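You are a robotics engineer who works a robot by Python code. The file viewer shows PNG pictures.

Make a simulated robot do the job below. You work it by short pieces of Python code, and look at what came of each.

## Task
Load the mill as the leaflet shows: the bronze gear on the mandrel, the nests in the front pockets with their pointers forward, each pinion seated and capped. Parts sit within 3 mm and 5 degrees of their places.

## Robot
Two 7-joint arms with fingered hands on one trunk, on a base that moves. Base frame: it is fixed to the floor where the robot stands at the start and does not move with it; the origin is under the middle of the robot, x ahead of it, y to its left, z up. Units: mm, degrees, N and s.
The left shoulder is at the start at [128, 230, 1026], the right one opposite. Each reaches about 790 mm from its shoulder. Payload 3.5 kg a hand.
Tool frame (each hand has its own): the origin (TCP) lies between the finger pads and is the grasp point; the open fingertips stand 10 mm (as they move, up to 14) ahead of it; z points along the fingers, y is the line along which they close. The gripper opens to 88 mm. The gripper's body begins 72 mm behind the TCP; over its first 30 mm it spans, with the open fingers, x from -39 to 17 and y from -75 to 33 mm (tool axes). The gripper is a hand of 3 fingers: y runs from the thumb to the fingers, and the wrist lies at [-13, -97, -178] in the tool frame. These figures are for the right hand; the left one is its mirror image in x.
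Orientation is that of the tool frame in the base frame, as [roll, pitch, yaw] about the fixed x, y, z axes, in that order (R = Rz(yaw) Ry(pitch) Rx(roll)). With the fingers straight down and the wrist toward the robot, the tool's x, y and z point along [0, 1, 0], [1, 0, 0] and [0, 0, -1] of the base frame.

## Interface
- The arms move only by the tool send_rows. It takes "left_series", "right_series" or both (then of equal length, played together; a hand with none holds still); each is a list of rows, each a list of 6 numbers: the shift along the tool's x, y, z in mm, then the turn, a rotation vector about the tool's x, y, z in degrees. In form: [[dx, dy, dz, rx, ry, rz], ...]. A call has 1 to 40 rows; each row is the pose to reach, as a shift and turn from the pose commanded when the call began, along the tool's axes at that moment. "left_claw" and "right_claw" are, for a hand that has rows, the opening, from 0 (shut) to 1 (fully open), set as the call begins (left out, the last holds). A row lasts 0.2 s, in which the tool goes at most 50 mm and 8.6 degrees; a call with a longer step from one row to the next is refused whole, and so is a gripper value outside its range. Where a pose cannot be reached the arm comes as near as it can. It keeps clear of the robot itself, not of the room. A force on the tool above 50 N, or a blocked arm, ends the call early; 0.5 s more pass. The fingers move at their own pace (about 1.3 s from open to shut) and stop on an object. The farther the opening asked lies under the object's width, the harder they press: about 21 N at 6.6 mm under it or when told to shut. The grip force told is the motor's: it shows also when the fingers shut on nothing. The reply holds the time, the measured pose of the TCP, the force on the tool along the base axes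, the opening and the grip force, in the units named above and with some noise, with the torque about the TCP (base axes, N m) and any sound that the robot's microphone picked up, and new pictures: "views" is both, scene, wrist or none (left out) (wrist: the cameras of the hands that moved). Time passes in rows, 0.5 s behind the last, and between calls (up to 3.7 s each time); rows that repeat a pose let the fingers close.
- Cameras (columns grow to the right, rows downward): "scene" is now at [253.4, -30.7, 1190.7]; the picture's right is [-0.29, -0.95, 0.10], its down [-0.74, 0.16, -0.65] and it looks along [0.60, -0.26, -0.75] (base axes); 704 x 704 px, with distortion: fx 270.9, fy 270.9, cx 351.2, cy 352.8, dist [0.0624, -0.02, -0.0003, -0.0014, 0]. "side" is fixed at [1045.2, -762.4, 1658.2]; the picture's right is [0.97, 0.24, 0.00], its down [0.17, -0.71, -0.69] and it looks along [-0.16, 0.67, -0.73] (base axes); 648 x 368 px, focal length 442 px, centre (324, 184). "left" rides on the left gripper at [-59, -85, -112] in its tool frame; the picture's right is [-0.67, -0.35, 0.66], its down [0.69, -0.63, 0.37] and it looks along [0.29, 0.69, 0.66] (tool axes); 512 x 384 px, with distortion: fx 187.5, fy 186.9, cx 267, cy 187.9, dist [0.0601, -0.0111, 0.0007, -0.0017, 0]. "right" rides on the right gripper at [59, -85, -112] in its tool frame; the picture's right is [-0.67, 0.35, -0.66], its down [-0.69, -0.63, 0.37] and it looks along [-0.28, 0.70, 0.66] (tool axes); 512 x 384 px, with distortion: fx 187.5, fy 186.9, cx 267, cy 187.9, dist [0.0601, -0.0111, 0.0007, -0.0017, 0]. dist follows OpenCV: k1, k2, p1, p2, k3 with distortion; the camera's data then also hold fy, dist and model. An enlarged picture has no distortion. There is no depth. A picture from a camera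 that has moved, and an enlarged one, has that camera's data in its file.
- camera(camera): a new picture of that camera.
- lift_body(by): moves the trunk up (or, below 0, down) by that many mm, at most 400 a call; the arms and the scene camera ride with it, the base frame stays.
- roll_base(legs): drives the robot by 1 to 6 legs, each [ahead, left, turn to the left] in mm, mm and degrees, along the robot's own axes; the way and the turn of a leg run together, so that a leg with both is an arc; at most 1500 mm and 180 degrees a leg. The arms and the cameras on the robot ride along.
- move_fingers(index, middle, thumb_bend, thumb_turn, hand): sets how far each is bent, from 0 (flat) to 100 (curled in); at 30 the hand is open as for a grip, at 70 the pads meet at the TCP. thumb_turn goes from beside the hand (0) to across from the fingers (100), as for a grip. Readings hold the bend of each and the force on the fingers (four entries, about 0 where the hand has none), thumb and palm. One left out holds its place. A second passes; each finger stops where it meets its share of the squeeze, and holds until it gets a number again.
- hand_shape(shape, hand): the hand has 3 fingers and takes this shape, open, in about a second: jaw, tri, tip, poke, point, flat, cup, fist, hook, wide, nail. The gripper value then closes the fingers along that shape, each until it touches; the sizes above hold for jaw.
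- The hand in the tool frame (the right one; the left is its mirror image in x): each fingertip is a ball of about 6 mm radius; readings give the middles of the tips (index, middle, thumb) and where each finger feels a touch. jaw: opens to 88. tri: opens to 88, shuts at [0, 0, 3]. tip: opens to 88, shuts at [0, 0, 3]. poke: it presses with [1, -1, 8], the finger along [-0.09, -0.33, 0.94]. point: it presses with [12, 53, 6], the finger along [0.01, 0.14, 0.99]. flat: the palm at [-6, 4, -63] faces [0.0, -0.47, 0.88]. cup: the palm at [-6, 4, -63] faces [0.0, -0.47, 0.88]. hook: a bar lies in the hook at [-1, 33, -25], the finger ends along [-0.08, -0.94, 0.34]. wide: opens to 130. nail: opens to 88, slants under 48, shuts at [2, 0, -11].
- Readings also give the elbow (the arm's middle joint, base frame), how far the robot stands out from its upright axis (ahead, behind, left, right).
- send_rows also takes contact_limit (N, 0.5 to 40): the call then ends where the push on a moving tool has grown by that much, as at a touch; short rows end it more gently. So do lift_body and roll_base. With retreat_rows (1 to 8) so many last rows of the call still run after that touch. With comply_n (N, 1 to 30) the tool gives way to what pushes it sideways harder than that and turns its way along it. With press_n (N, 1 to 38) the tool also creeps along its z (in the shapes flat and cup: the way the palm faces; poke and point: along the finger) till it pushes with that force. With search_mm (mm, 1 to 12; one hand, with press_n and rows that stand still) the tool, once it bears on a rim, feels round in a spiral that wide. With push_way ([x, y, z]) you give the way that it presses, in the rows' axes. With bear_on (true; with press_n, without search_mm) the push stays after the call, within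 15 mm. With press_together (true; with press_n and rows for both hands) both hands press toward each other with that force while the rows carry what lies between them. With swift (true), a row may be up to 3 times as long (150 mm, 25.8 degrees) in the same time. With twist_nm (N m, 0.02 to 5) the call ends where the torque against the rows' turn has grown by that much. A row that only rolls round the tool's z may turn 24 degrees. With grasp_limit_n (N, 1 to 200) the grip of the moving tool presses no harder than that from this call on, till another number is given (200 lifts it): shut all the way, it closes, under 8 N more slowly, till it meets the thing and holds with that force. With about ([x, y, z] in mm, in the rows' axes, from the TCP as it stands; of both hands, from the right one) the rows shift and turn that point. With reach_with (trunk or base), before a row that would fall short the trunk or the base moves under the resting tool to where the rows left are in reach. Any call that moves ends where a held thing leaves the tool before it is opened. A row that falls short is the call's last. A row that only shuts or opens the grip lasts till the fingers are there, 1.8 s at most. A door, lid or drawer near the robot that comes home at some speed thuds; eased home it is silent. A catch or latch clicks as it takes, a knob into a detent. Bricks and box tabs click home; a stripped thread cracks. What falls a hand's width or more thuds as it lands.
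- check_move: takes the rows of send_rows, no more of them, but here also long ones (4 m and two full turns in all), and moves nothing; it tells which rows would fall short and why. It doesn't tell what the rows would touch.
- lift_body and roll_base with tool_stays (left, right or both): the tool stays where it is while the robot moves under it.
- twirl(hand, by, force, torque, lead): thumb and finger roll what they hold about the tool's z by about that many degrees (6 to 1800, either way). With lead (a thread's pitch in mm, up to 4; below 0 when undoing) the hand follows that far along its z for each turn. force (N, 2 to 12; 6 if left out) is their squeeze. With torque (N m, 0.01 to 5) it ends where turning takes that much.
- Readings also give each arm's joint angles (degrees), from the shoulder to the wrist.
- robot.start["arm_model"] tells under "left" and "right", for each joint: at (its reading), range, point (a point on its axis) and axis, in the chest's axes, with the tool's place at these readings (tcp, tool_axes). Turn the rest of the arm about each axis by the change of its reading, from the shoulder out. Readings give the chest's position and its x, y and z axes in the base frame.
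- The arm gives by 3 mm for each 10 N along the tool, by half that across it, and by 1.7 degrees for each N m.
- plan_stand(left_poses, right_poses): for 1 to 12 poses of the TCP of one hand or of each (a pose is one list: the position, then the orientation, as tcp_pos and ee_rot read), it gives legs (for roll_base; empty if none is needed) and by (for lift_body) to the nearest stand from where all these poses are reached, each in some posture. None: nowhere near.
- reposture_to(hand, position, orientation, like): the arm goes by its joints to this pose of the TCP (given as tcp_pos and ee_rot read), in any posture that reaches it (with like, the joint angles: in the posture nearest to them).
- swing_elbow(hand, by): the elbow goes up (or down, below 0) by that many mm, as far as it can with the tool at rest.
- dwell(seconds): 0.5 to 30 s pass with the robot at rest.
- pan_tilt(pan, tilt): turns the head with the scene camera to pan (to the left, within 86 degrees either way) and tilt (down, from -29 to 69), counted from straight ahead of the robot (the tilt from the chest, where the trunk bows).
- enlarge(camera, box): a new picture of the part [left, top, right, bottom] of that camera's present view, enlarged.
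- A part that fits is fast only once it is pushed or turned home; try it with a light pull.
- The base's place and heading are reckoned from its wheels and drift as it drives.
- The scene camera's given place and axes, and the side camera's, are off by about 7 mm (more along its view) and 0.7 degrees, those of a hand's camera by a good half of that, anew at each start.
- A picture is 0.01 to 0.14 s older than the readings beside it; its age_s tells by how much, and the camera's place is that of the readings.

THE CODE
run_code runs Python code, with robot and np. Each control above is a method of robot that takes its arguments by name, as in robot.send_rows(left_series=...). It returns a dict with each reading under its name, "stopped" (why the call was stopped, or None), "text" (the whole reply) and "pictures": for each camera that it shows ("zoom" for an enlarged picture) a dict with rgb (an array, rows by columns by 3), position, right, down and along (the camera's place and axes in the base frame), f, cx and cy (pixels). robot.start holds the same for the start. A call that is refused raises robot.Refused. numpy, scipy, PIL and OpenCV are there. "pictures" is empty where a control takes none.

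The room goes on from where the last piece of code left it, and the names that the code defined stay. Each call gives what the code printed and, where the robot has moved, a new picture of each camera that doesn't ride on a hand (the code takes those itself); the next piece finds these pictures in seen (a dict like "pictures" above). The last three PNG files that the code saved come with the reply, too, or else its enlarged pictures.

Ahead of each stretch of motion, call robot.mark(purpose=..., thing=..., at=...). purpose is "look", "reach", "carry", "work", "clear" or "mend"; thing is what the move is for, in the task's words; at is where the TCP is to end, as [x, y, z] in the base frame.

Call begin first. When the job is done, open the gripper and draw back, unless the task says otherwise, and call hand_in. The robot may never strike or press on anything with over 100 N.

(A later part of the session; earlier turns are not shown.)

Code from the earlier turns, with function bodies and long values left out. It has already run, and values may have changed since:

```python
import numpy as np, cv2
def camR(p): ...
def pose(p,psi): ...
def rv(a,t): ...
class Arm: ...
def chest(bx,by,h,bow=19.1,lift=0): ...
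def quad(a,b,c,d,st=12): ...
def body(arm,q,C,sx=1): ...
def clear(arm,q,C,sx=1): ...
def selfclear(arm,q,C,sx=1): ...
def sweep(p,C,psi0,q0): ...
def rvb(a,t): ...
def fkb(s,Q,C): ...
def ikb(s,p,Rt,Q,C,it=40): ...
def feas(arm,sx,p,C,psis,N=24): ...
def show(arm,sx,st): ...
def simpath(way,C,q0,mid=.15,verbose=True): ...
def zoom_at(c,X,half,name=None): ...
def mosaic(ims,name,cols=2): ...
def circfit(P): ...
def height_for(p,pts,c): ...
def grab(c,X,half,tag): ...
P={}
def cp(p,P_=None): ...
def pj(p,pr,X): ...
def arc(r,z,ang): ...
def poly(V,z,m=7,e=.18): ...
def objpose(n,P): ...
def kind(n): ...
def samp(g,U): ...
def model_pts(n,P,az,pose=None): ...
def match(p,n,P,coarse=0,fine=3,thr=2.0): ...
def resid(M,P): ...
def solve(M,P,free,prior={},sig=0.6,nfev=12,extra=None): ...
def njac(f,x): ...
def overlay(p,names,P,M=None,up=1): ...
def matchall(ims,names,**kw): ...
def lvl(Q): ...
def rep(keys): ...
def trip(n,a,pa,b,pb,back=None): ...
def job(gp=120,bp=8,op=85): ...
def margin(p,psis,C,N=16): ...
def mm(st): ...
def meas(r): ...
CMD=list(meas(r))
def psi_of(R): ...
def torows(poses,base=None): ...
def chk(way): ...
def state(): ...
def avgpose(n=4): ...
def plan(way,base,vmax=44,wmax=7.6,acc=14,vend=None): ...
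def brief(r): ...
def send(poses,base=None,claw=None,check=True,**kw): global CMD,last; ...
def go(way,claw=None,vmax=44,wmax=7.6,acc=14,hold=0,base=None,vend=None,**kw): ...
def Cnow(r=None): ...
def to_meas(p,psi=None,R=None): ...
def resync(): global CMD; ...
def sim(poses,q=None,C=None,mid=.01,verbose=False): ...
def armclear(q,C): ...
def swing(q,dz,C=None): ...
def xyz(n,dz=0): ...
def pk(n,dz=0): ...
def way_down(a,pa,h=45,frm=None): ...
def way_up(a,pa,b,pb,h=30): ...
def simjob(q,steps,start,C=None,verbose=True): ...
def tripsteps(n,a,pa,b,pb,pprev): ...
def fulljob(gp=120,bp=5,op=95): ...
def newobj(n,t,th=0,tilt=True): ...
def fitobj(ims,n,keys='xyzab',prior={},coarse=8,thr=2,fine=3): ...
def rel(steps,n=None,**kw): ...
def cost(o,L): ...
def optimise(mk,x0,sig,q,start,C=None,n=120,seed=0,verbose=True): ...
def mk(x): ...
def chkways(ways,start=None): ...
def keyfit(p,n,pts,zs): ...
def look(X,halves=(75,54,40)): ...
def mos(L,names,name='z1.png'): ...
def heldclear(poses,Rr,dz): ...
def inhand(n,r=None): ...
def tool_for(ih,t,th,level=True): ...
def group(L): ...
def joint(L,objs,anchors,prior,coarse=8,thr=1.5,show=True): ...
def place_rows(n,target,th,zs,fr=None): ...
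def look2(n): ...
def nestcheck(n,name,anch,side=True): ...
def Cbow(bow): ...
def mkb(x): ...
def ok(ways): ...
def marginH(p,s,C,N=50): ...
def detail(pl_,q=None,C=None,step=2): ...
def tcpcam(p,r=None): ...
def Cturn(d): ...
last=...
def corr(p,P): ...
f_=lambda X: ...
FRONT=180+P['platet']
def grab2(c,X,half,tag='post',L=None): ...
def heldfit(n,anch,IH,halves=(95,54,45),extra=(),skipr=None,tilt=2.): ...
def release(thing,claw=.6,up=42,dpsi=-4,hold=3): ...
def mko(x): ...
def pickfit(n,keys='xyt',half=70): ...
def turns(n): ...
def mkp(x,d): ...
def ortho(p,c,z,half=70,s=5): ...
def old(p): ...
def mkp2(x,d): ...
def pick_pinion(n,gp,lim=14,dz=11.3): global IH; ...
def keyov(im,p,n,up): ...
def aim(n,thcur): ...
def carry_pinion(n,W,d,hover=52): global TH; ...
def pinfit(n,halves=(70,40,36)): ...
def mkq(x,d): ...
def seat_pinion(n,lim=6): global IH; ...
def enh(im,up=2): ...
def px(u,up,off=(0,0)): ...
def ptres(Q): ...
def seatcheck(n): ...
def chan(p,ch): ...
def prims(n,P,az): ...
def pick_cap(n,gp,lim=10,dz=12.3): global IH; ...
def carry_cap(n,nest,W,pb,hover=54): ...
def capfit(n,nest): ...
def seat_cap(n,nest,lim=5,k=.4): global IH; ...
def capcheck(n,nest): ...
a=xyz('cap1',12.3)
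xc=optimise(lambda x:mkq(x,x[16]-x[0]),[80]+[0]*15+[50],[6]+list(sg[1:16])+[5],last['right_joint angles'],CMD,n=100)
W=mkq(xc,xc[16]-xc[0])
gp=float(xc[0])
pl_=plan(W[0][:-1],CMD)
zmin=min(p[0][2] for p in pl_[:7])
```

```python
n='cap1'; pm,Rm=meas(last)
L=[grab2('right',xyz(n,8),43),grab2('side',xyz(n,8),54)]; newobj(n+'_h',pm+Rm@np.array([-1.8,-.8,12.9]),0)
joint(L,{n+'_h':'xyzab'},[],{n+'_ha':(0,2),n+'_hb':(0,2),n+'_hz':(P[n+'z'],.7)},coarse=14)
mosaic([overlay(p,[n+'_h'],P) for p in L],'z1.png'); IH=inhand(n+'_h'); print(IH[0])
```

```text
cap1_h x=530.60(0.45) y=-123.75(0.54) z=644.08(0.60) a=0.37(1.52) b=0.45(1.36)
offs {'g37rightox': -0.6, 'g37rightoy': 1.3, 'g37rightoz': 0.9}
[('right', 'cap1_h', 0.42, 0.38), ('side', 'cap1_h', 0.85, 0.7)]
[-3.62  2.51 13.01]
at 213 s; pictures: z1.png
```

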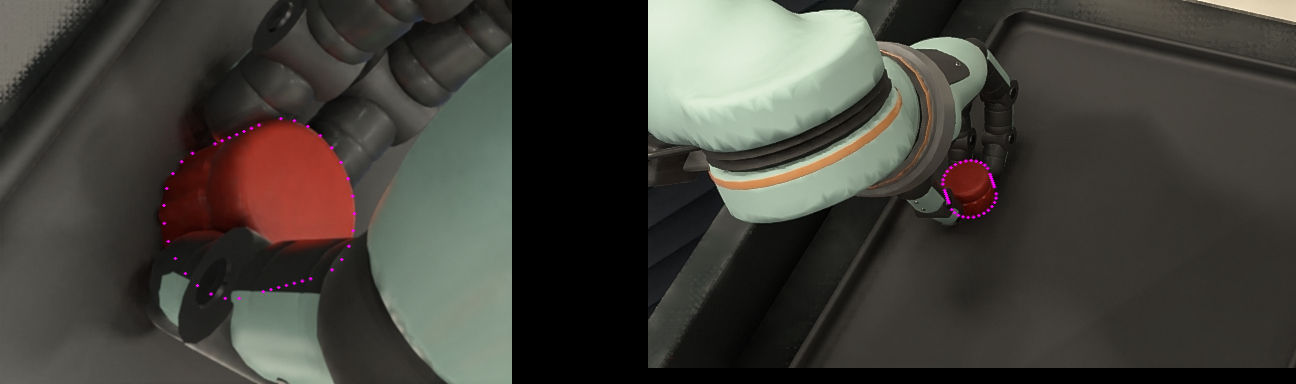

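```python
IH=(np.array([-3.0,-1.2,14.0]),IH[1])
r=carry_cap('cap1','green_p',W,float(xc[16]))
if r is not None and not r['stopped']: G5=capfit('cap1','green_p')
```

```text
47.26329928281049 0.0028442582050299367 37.89180382475146 2.2236214814214037 [-54.  91.  74.  79. 125. -70.  10.]
rows 23
stop: None | tcp [956.7 168.4 921.3] rot [-180.0, 0.2, 137.3] psi 47.3 | F [-1.0, 0.4, 0.0] T [0.0, -0.02, 0.0] | w 14.8 gf 10.2 ff [4.5, 3.5, 0.1, 0.0, 7.3, 0.0] 
   q [-40.4, 88.2, 68.2, 80.5, 120.7, -76.8, 13.8] elbow [665.9, -70.0, 1039.5] chest [204.9, 206.2, 1006.8] t 218.5
   > right joints allow a turn about the tool's z of: [120.0, -40.0]
cap1_h x=959.92(0.33) y=165.94(0.25) z=909.51(0.19) a=-0.05(1.39) b=-3.63(1.78)
offs {'g38rightox': -0.6, 'g38rightoy': 1.3, 'g38rightoz': 0.5, 'g38sceneox': -0.0, 'g38sceneoy': 0.1, 'g38sceneoz': -0.1}
[('right', 'cap1_h', 0.5, 0.41), ('side', 'cap1_h', 0.85, 0.51), ('side', 'green_p', 0.8, 0.12), ('scene', 'cap1_h', 0.55, 0.61), ('scene', 'green_p', 0.79, 0.08), ('right', 'green_p', 0.76, 0.16), ('scene', 'green_p', 0.8, 0.38)]
offset from stud [ 2.27  2.09 55.91] inhand [-3.99  0.38 11.8 ]
at 218 s; pictures: scene, side, z1.png
```

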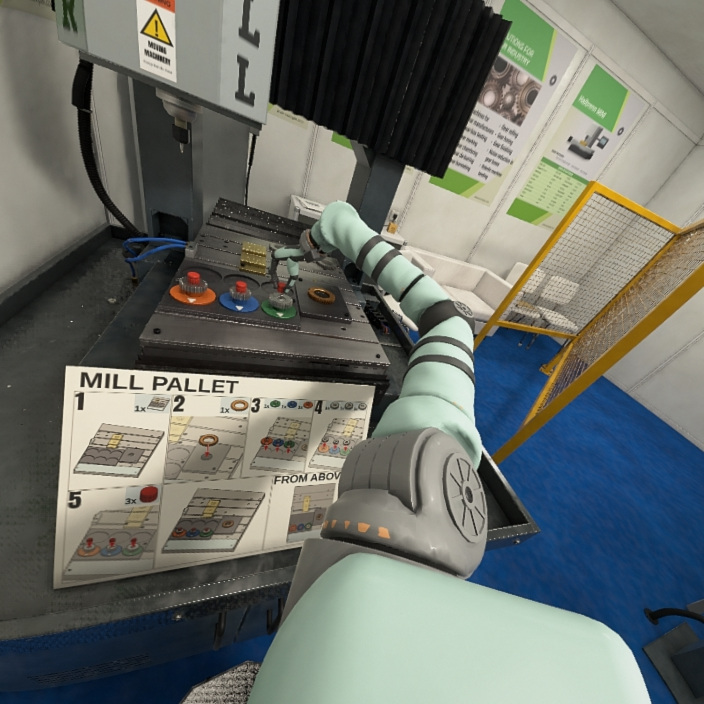

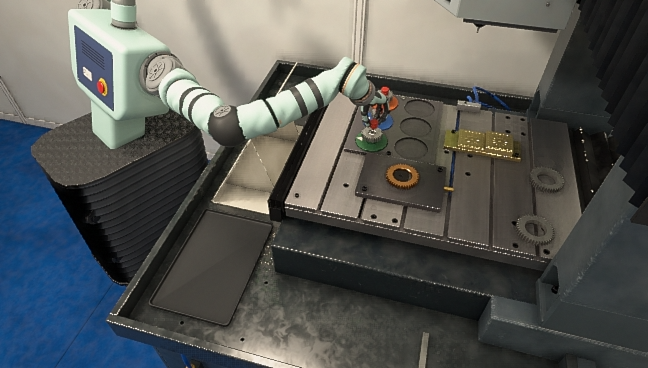

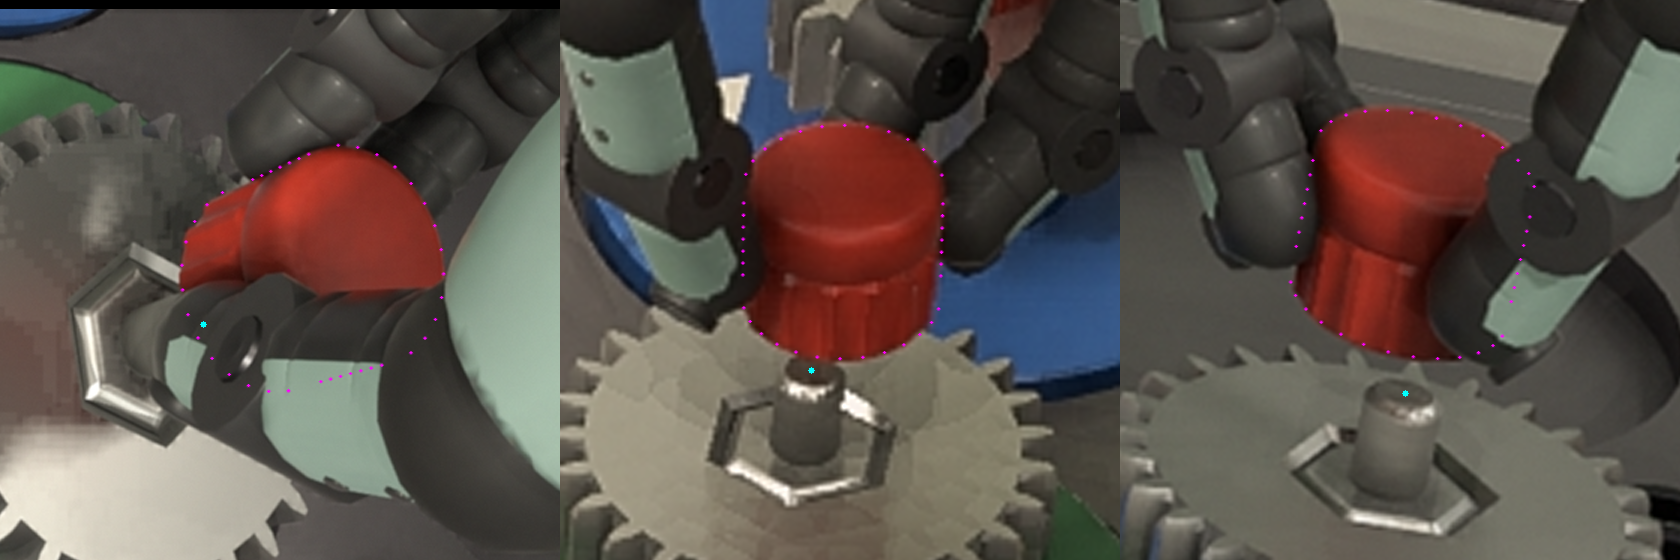

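```python
r=seat_cap('cap1','green_p')
G5=capfit('cap1','green_p')
```

```text
stop: None | tcp [953.2 167.2 902.5] rot [-179.1, -1.1, 137.4] psi 47.4 | F [2.9, 1.1, 4.1] T [0.0, -0.07, 0.01] | w 15.4 gf 10.0 ff [4.7, 5.0, 0.1, 0.0, 7.2, 0.0] 
   q [-39.9, 87.3, 65.0, 81.1, 121.1, -74.7, 12.8] elbow [663.2, -74.5, 1036.3] chest [204.8, 206.1, 1006.9] t 220.5
   > right joints allow a turn about the tool's z of: [120.0, -40.0]
above seat by 0.5125315998315045
cap1_h x=957.79(0.34) y=163.56(0.25) z=891.31(0.20) a=-1.18(1.42) b=-3.46(1.85)
offs {'g39rightox': -0.3, 'g39rightoy': 0.7, 'g39rightoz': 0.1, 'g39sceneox': 0.3, 'g39sceneoy': 0.1, 'g39sceneoz': -0.3}
[('right', 'cap1_h', 0.5, 0.56), ('side', 'cap1_h', 0.85, 0.74), ('side', 'green_p', 0.82, 0.44), ('scene', 'cap1_h', 0.53, 0.27), ('scene', 'green_p', 0.79, 0.09), ('right', 'green_p', 0.72, 0.12), ('scene', 'green_p', 0.8, 0.31)]
offset from stud [ 0.14 -0.29 37.71] inhand [-6.06  0.6  11.07]
at 221 s; pictures: scene, side, z1.png
```

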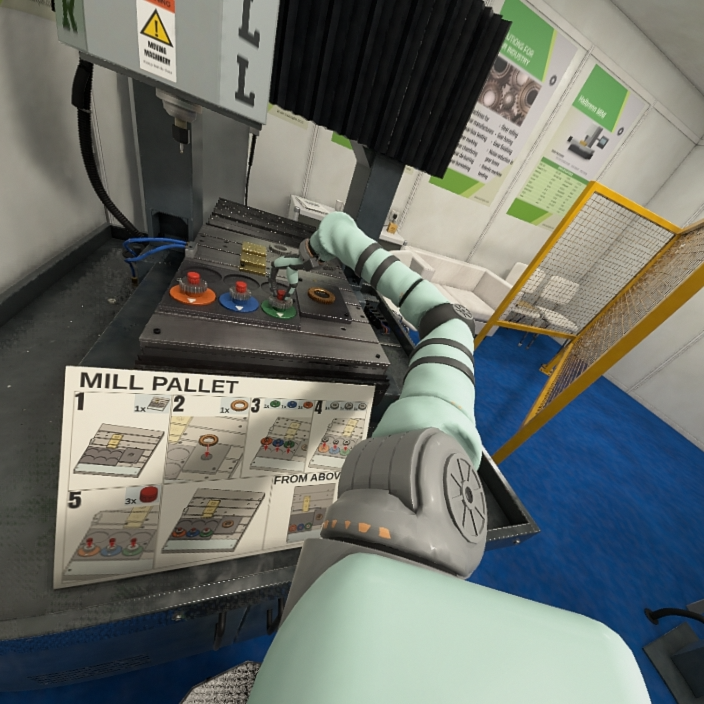

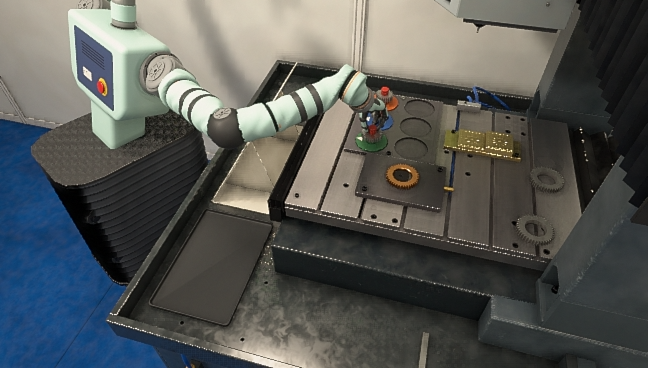

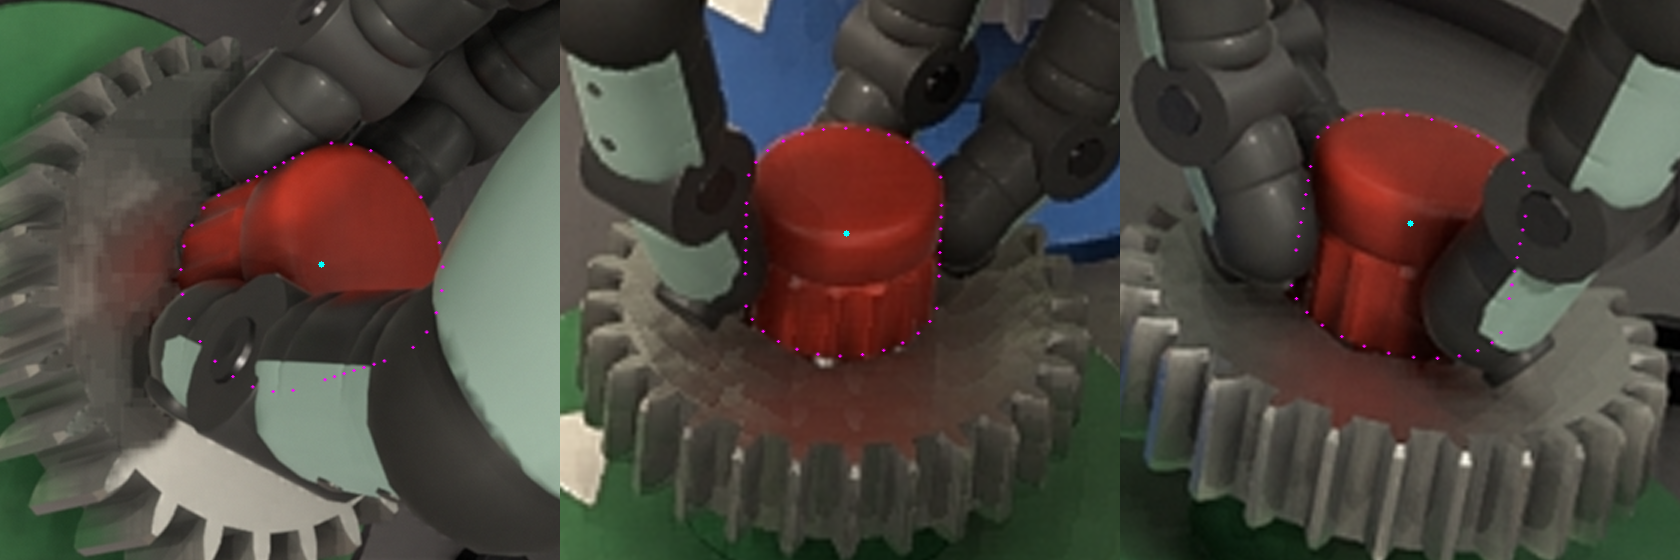

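```python
r=release('cap',claw=.45,up=30,dpsi=0)
print([l for l in r['text'].split('\n') if 'heard' in l or 'sound' in l])
G5=capcheck('cap1','green_p')
```

```text
stop: None | tcp [951.9 164.9 930.3] rot [-180.0, -0.3, 137.4] psi 47.4 | F [0.9, 0.0, 0.8] T [0.03, 0.01, -0.01] | w 37.4 gf 0.1 ff [0.1, 0.0, 0.1, 0.1, 0.0, 0.0] 
   q [-40.4, 87.2, 70.4, 81.2, 121.1, -79.6, 15.2] elbow [665.1, -73.4, 1041.1] chest [204.9, 206.1, 1006.8] t 223.8
   > right joints allow a turn about the tool's z of: [120.0, -40.0]
   > heard: snap
['heard: snap']
cap1_h x=957.81(0.27) y=163.50(0.21) z=891.27(0.19) a=1.23(1.07) b=-3.54(1.69)
green_p x=957.65(0.13) y=163.66(0.14) t=180.12(0.26)
offs {'g40rightox': -1.3, 'g40rightoy': 0.2, 'g40rightoz': -0.2, 'g40sceneox': -0.2, 'g40sceneoy': 0.1, 'g40sceneoz': -0.0}
cap-nest [ 0.16 -0.17 37.67] nest-pocket [-0.85  0.15 -5.37] pointer 1.6624419830341708
at 224 s; pictures: scene, side, z1.png
```

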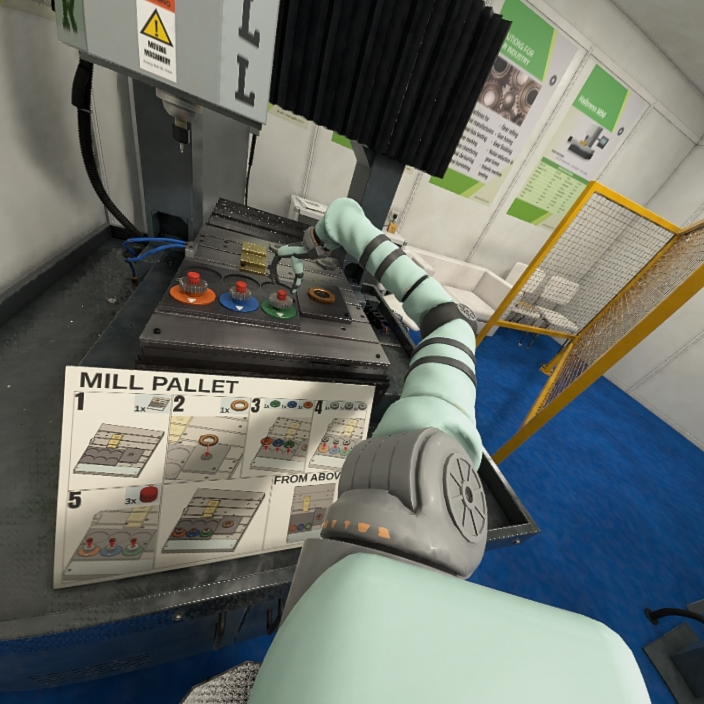

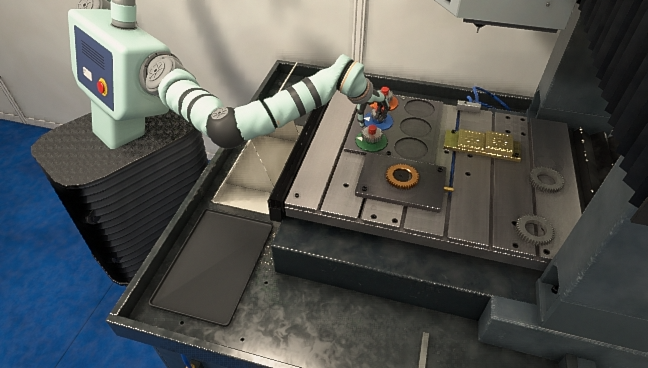

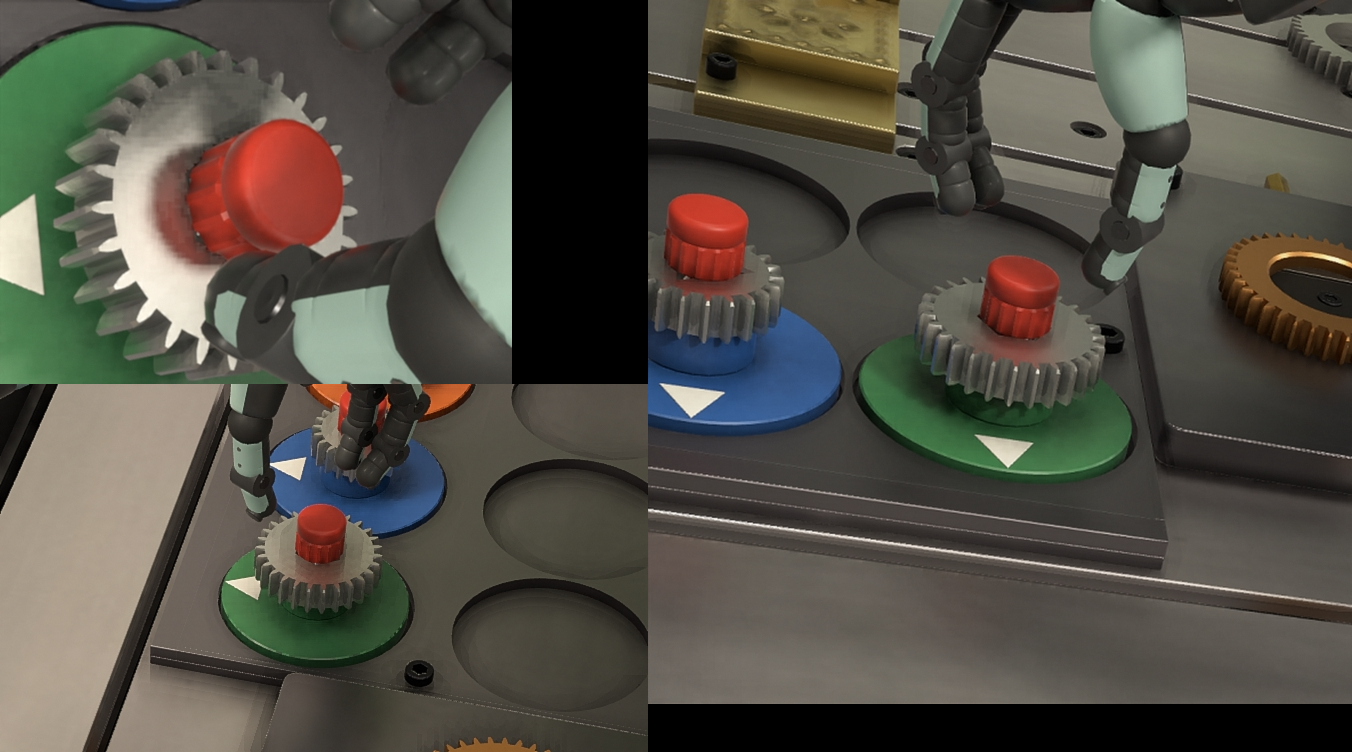

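```python
resync(); s=CMD[0]
w=[(s+[-35,-45,40],46),((790,-70,1010),42)]
pl_=plan(w,CMD); o,q=sim(pl_); print(len(pl_),o[:,0].max(),o[:,1].min(),o[:,2].min(),o[:,3].min(),q.round()); detail(pl_)
if o[:,0].max()<1 and o[:,1].min()>25:
    robot.mark(purpose="clear",thing="cap",at=[790.,-70.,1010.])
    r=go(w,claw=1.0)
```

```text
10 0.0013347868348032013 78.18302688323402 226.82599094022407 12.608293397835354 [ -53.   52.  107.   97.  144. -117.   21.]
0 [947. 159. 937.] 47 e0 [-40.  87.  71.  81. 121. -81.  16.] [ 661.  -76. 1039.] clr 78 pt3 [642.  14. 912.]
2 [916. 119. 971.] 46 e0 [-43.  80.  83.  88. 123. -92.  22.] [ 639. -104. 1031.] clr 87 pt3 [642.  14. 912.]
4 [869.  53. 993.] 44 e0 [ -47.   69.   94.   94.  130. -103.   25.] [ 596. -142. 1018.] clr 111 pt3 [642.  14. 912.]
6 [ 824.  -16. 1007.] 43 e0 [ -51.   59.  103.   97.  138. -111.   24.] [ 547. -170. 1011.] clr 137 pt2 [642.  14. 912.]
8 [ 794.  -63. 1010.] 42 e0 [ -53.   52.  106.   97.  143. -116.   21.] [ 513. -183. 1006.] clr 154 pt2 [642.  14. 912.]
9 [ 790.  -70. 1010.] 42 e0 [ -53.   52.  107.   97.  144. -117.   21.] [ 509. -185. 1005.] clr 156 pt2 [642.  14. 912.]
rows 10
stop: None | tcp [ 788.5  -68.9 1010.7] rot [179.6, 0.4, 132.1] psi 42.1 | F [0.0, 0.6, 1.8] T [0.01, 0.01, 0.0] | w 81.3 gf 0.2 ff [0.1, 0.0, 0.1, 0.1, 0.0, 0.0] 
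   q [-54.5, 50.7, 107.7, 97.3, 144.2, -116.0, 20.2] elbow [503.0, -187.2, 1009.1] chest [204.8, 204.3, 1005.1] t 226.2
   > right joints allow a turn about the tool's z of: [90.0, -20.0]
at 227 s; pictures: scene, side
```

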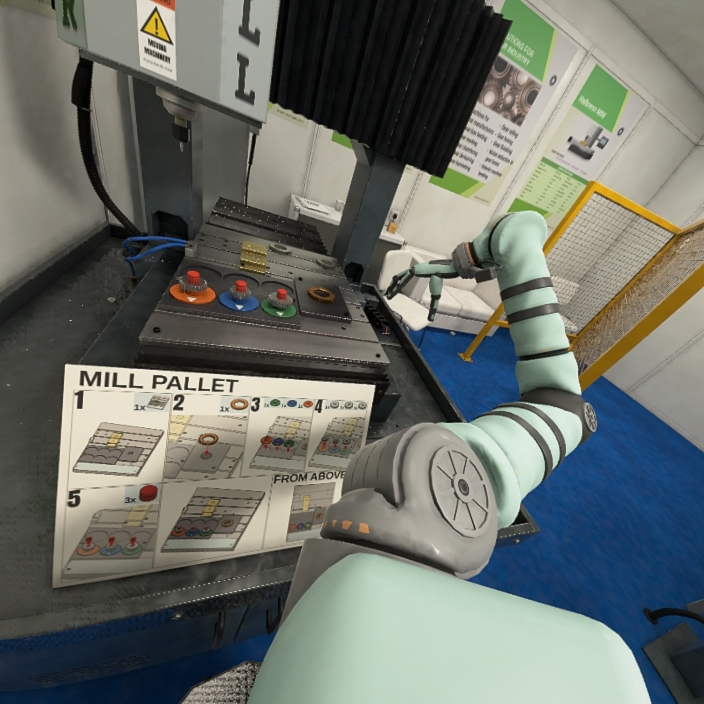

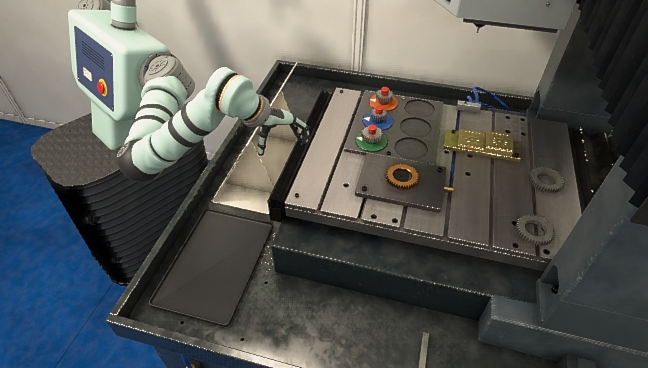

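```python
from PIL import Image
z=lambda c,b: robot.enlarge(camera=c,box=b)['pictures']['zoom']['rgb']
A1=z('scene',[160,200,350,390]); A2=z('side',[335,78,465,208]); A3=z('scene',[150,455,345,575]); A4=z('scene',[165,375,375,490])
mosaic([np.ascontiguousarray(A1),np.ascontiguousarray(A2)],'z1.png')
mosaic([np.ascontiguousarray(A3),np.ascontiguousarray(A4)],'z2.png')
```

```text
at 230 s; pictures: z1.png, z2.png
```

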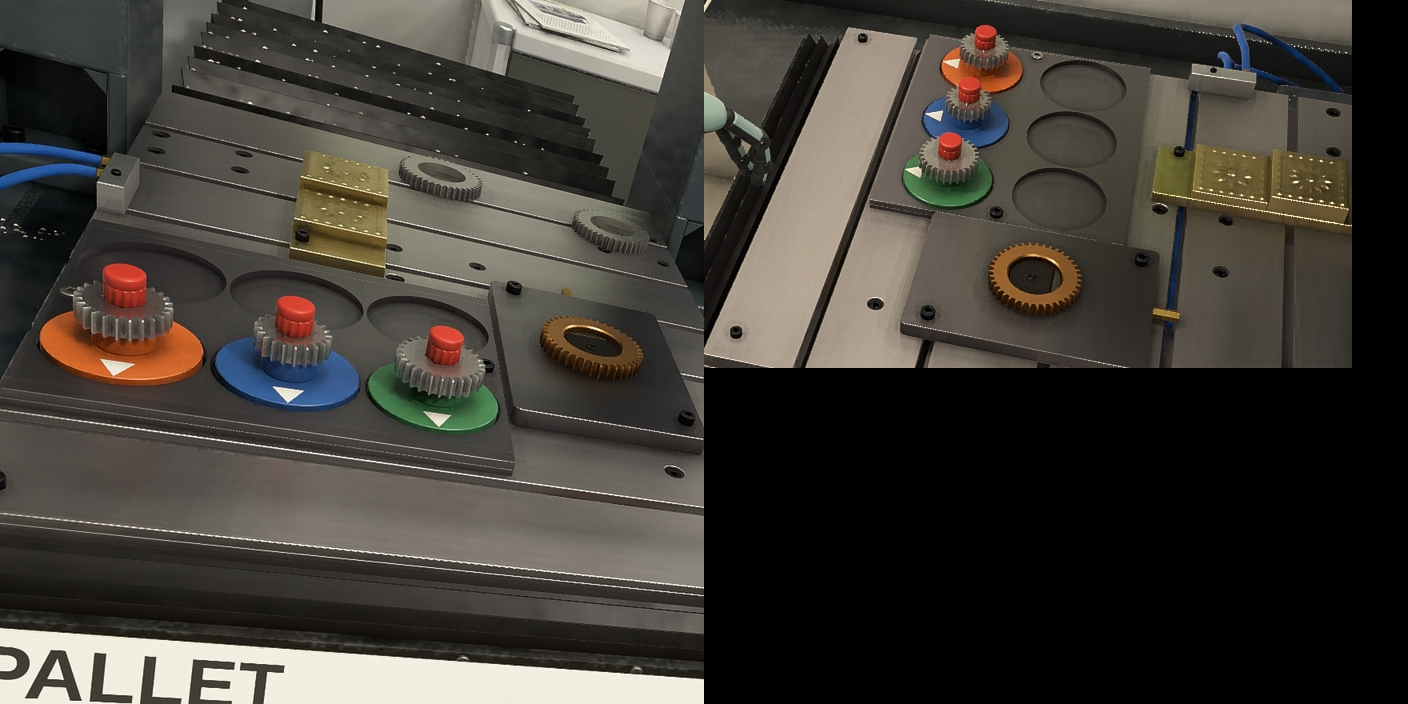

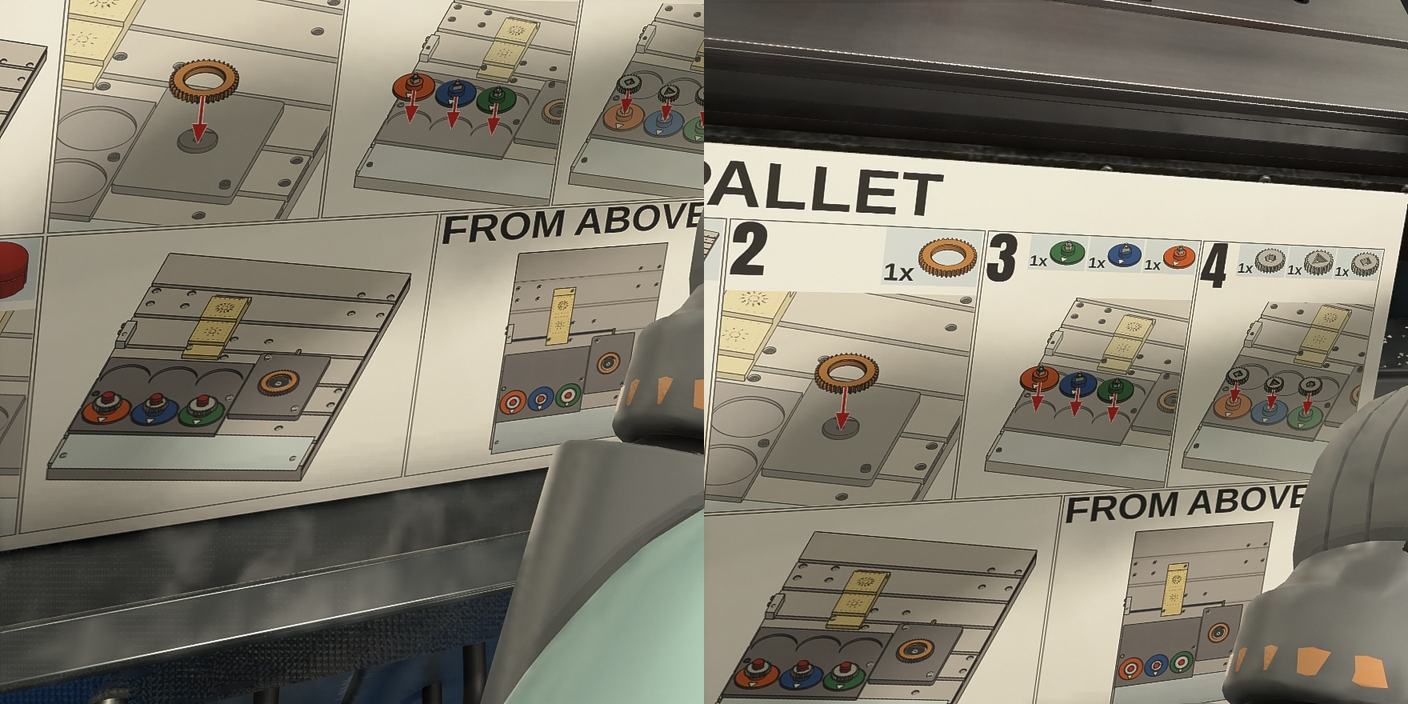

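```python
A=['pk01','pk11','pk21']
for n in ['orange_p','blue_p','green_p']:
    L=[grab2('side',xyz(n,5),54),grab2('scene',xyz(n,5),45),grab2('scene',(1020,255,860),58)]; L[2]['skip']=[n]
    joint(L,{n:'xyt'},A,{},coarse=6,show=False)
    print(n,'nest-pocket',(xyz(n)-pk(kind(n)))[:2],'pointer',round(P[n+'t']-FRONT,1))
```

```text
orange_p x=963.69(0.15) y=347.38(0.18) t=180.49(0.31)
offs {'g41sceneox': 0.5, 'g41sceneoy': 0.1, 'g41sceneoz': -0.2}
orange_p nest-pocket [0.24 0.13] pointer 2.0
blue_p x=961.26(0.15) y=254.52(0.16) t=180.86(0.35)
offs {'g42sceneox': -0.1, 'g42sceneoy': 0.1, 'g42sceneoz': -0.0}
blue_p nest-pocket [ 0.29 -0.85] pointer 2.4
green_p x=957.62(0.14) y=163.70(0.15) t=180.06(0.35)
offs {'g43sceneox': -0.4, 'g43sceneoy': 0.2, 'g43sceneoz': 0.1}
green_p nest-pocket [-0.88  0.19] pointer 1.6
at 243 s; pictures: 864_zoom.png, 866_zoom.png, 868_zoom.png
```

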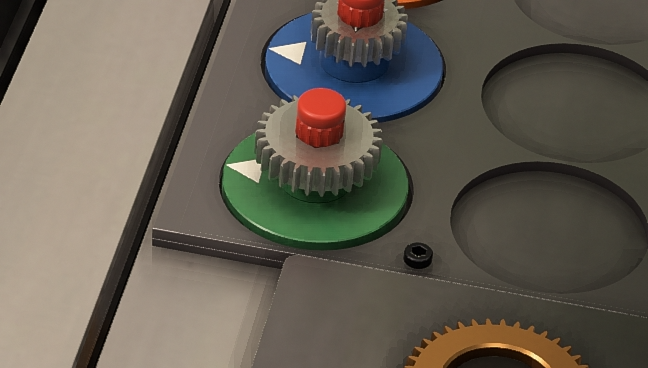

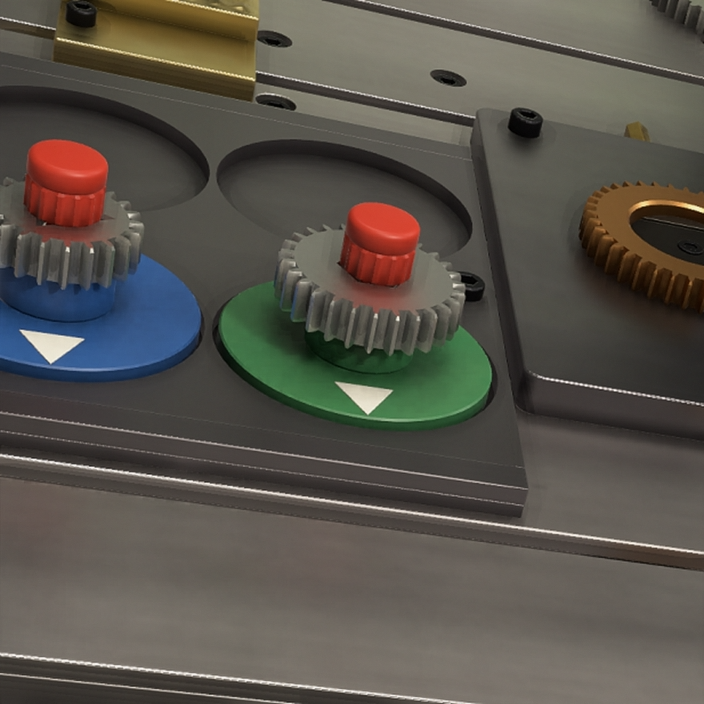

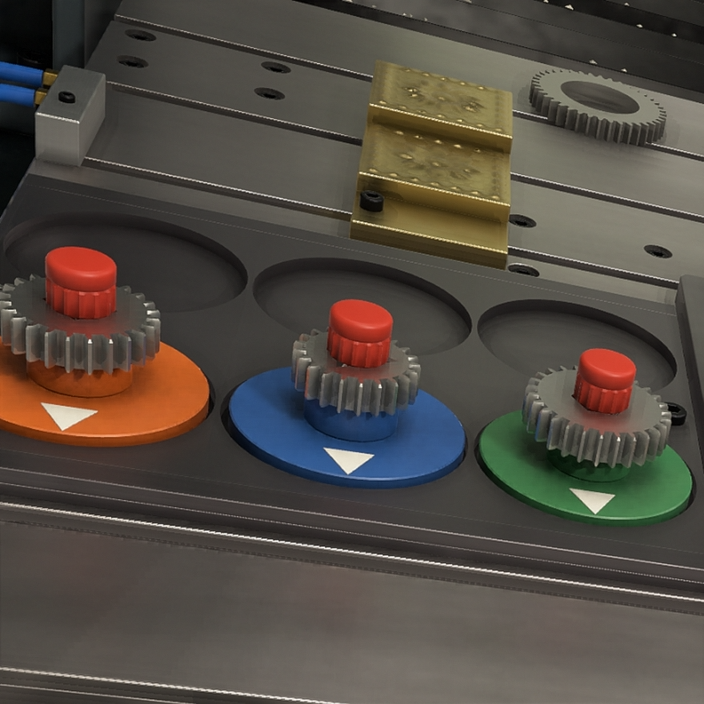

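Request:
hand_in()

```text
Handed in.
```

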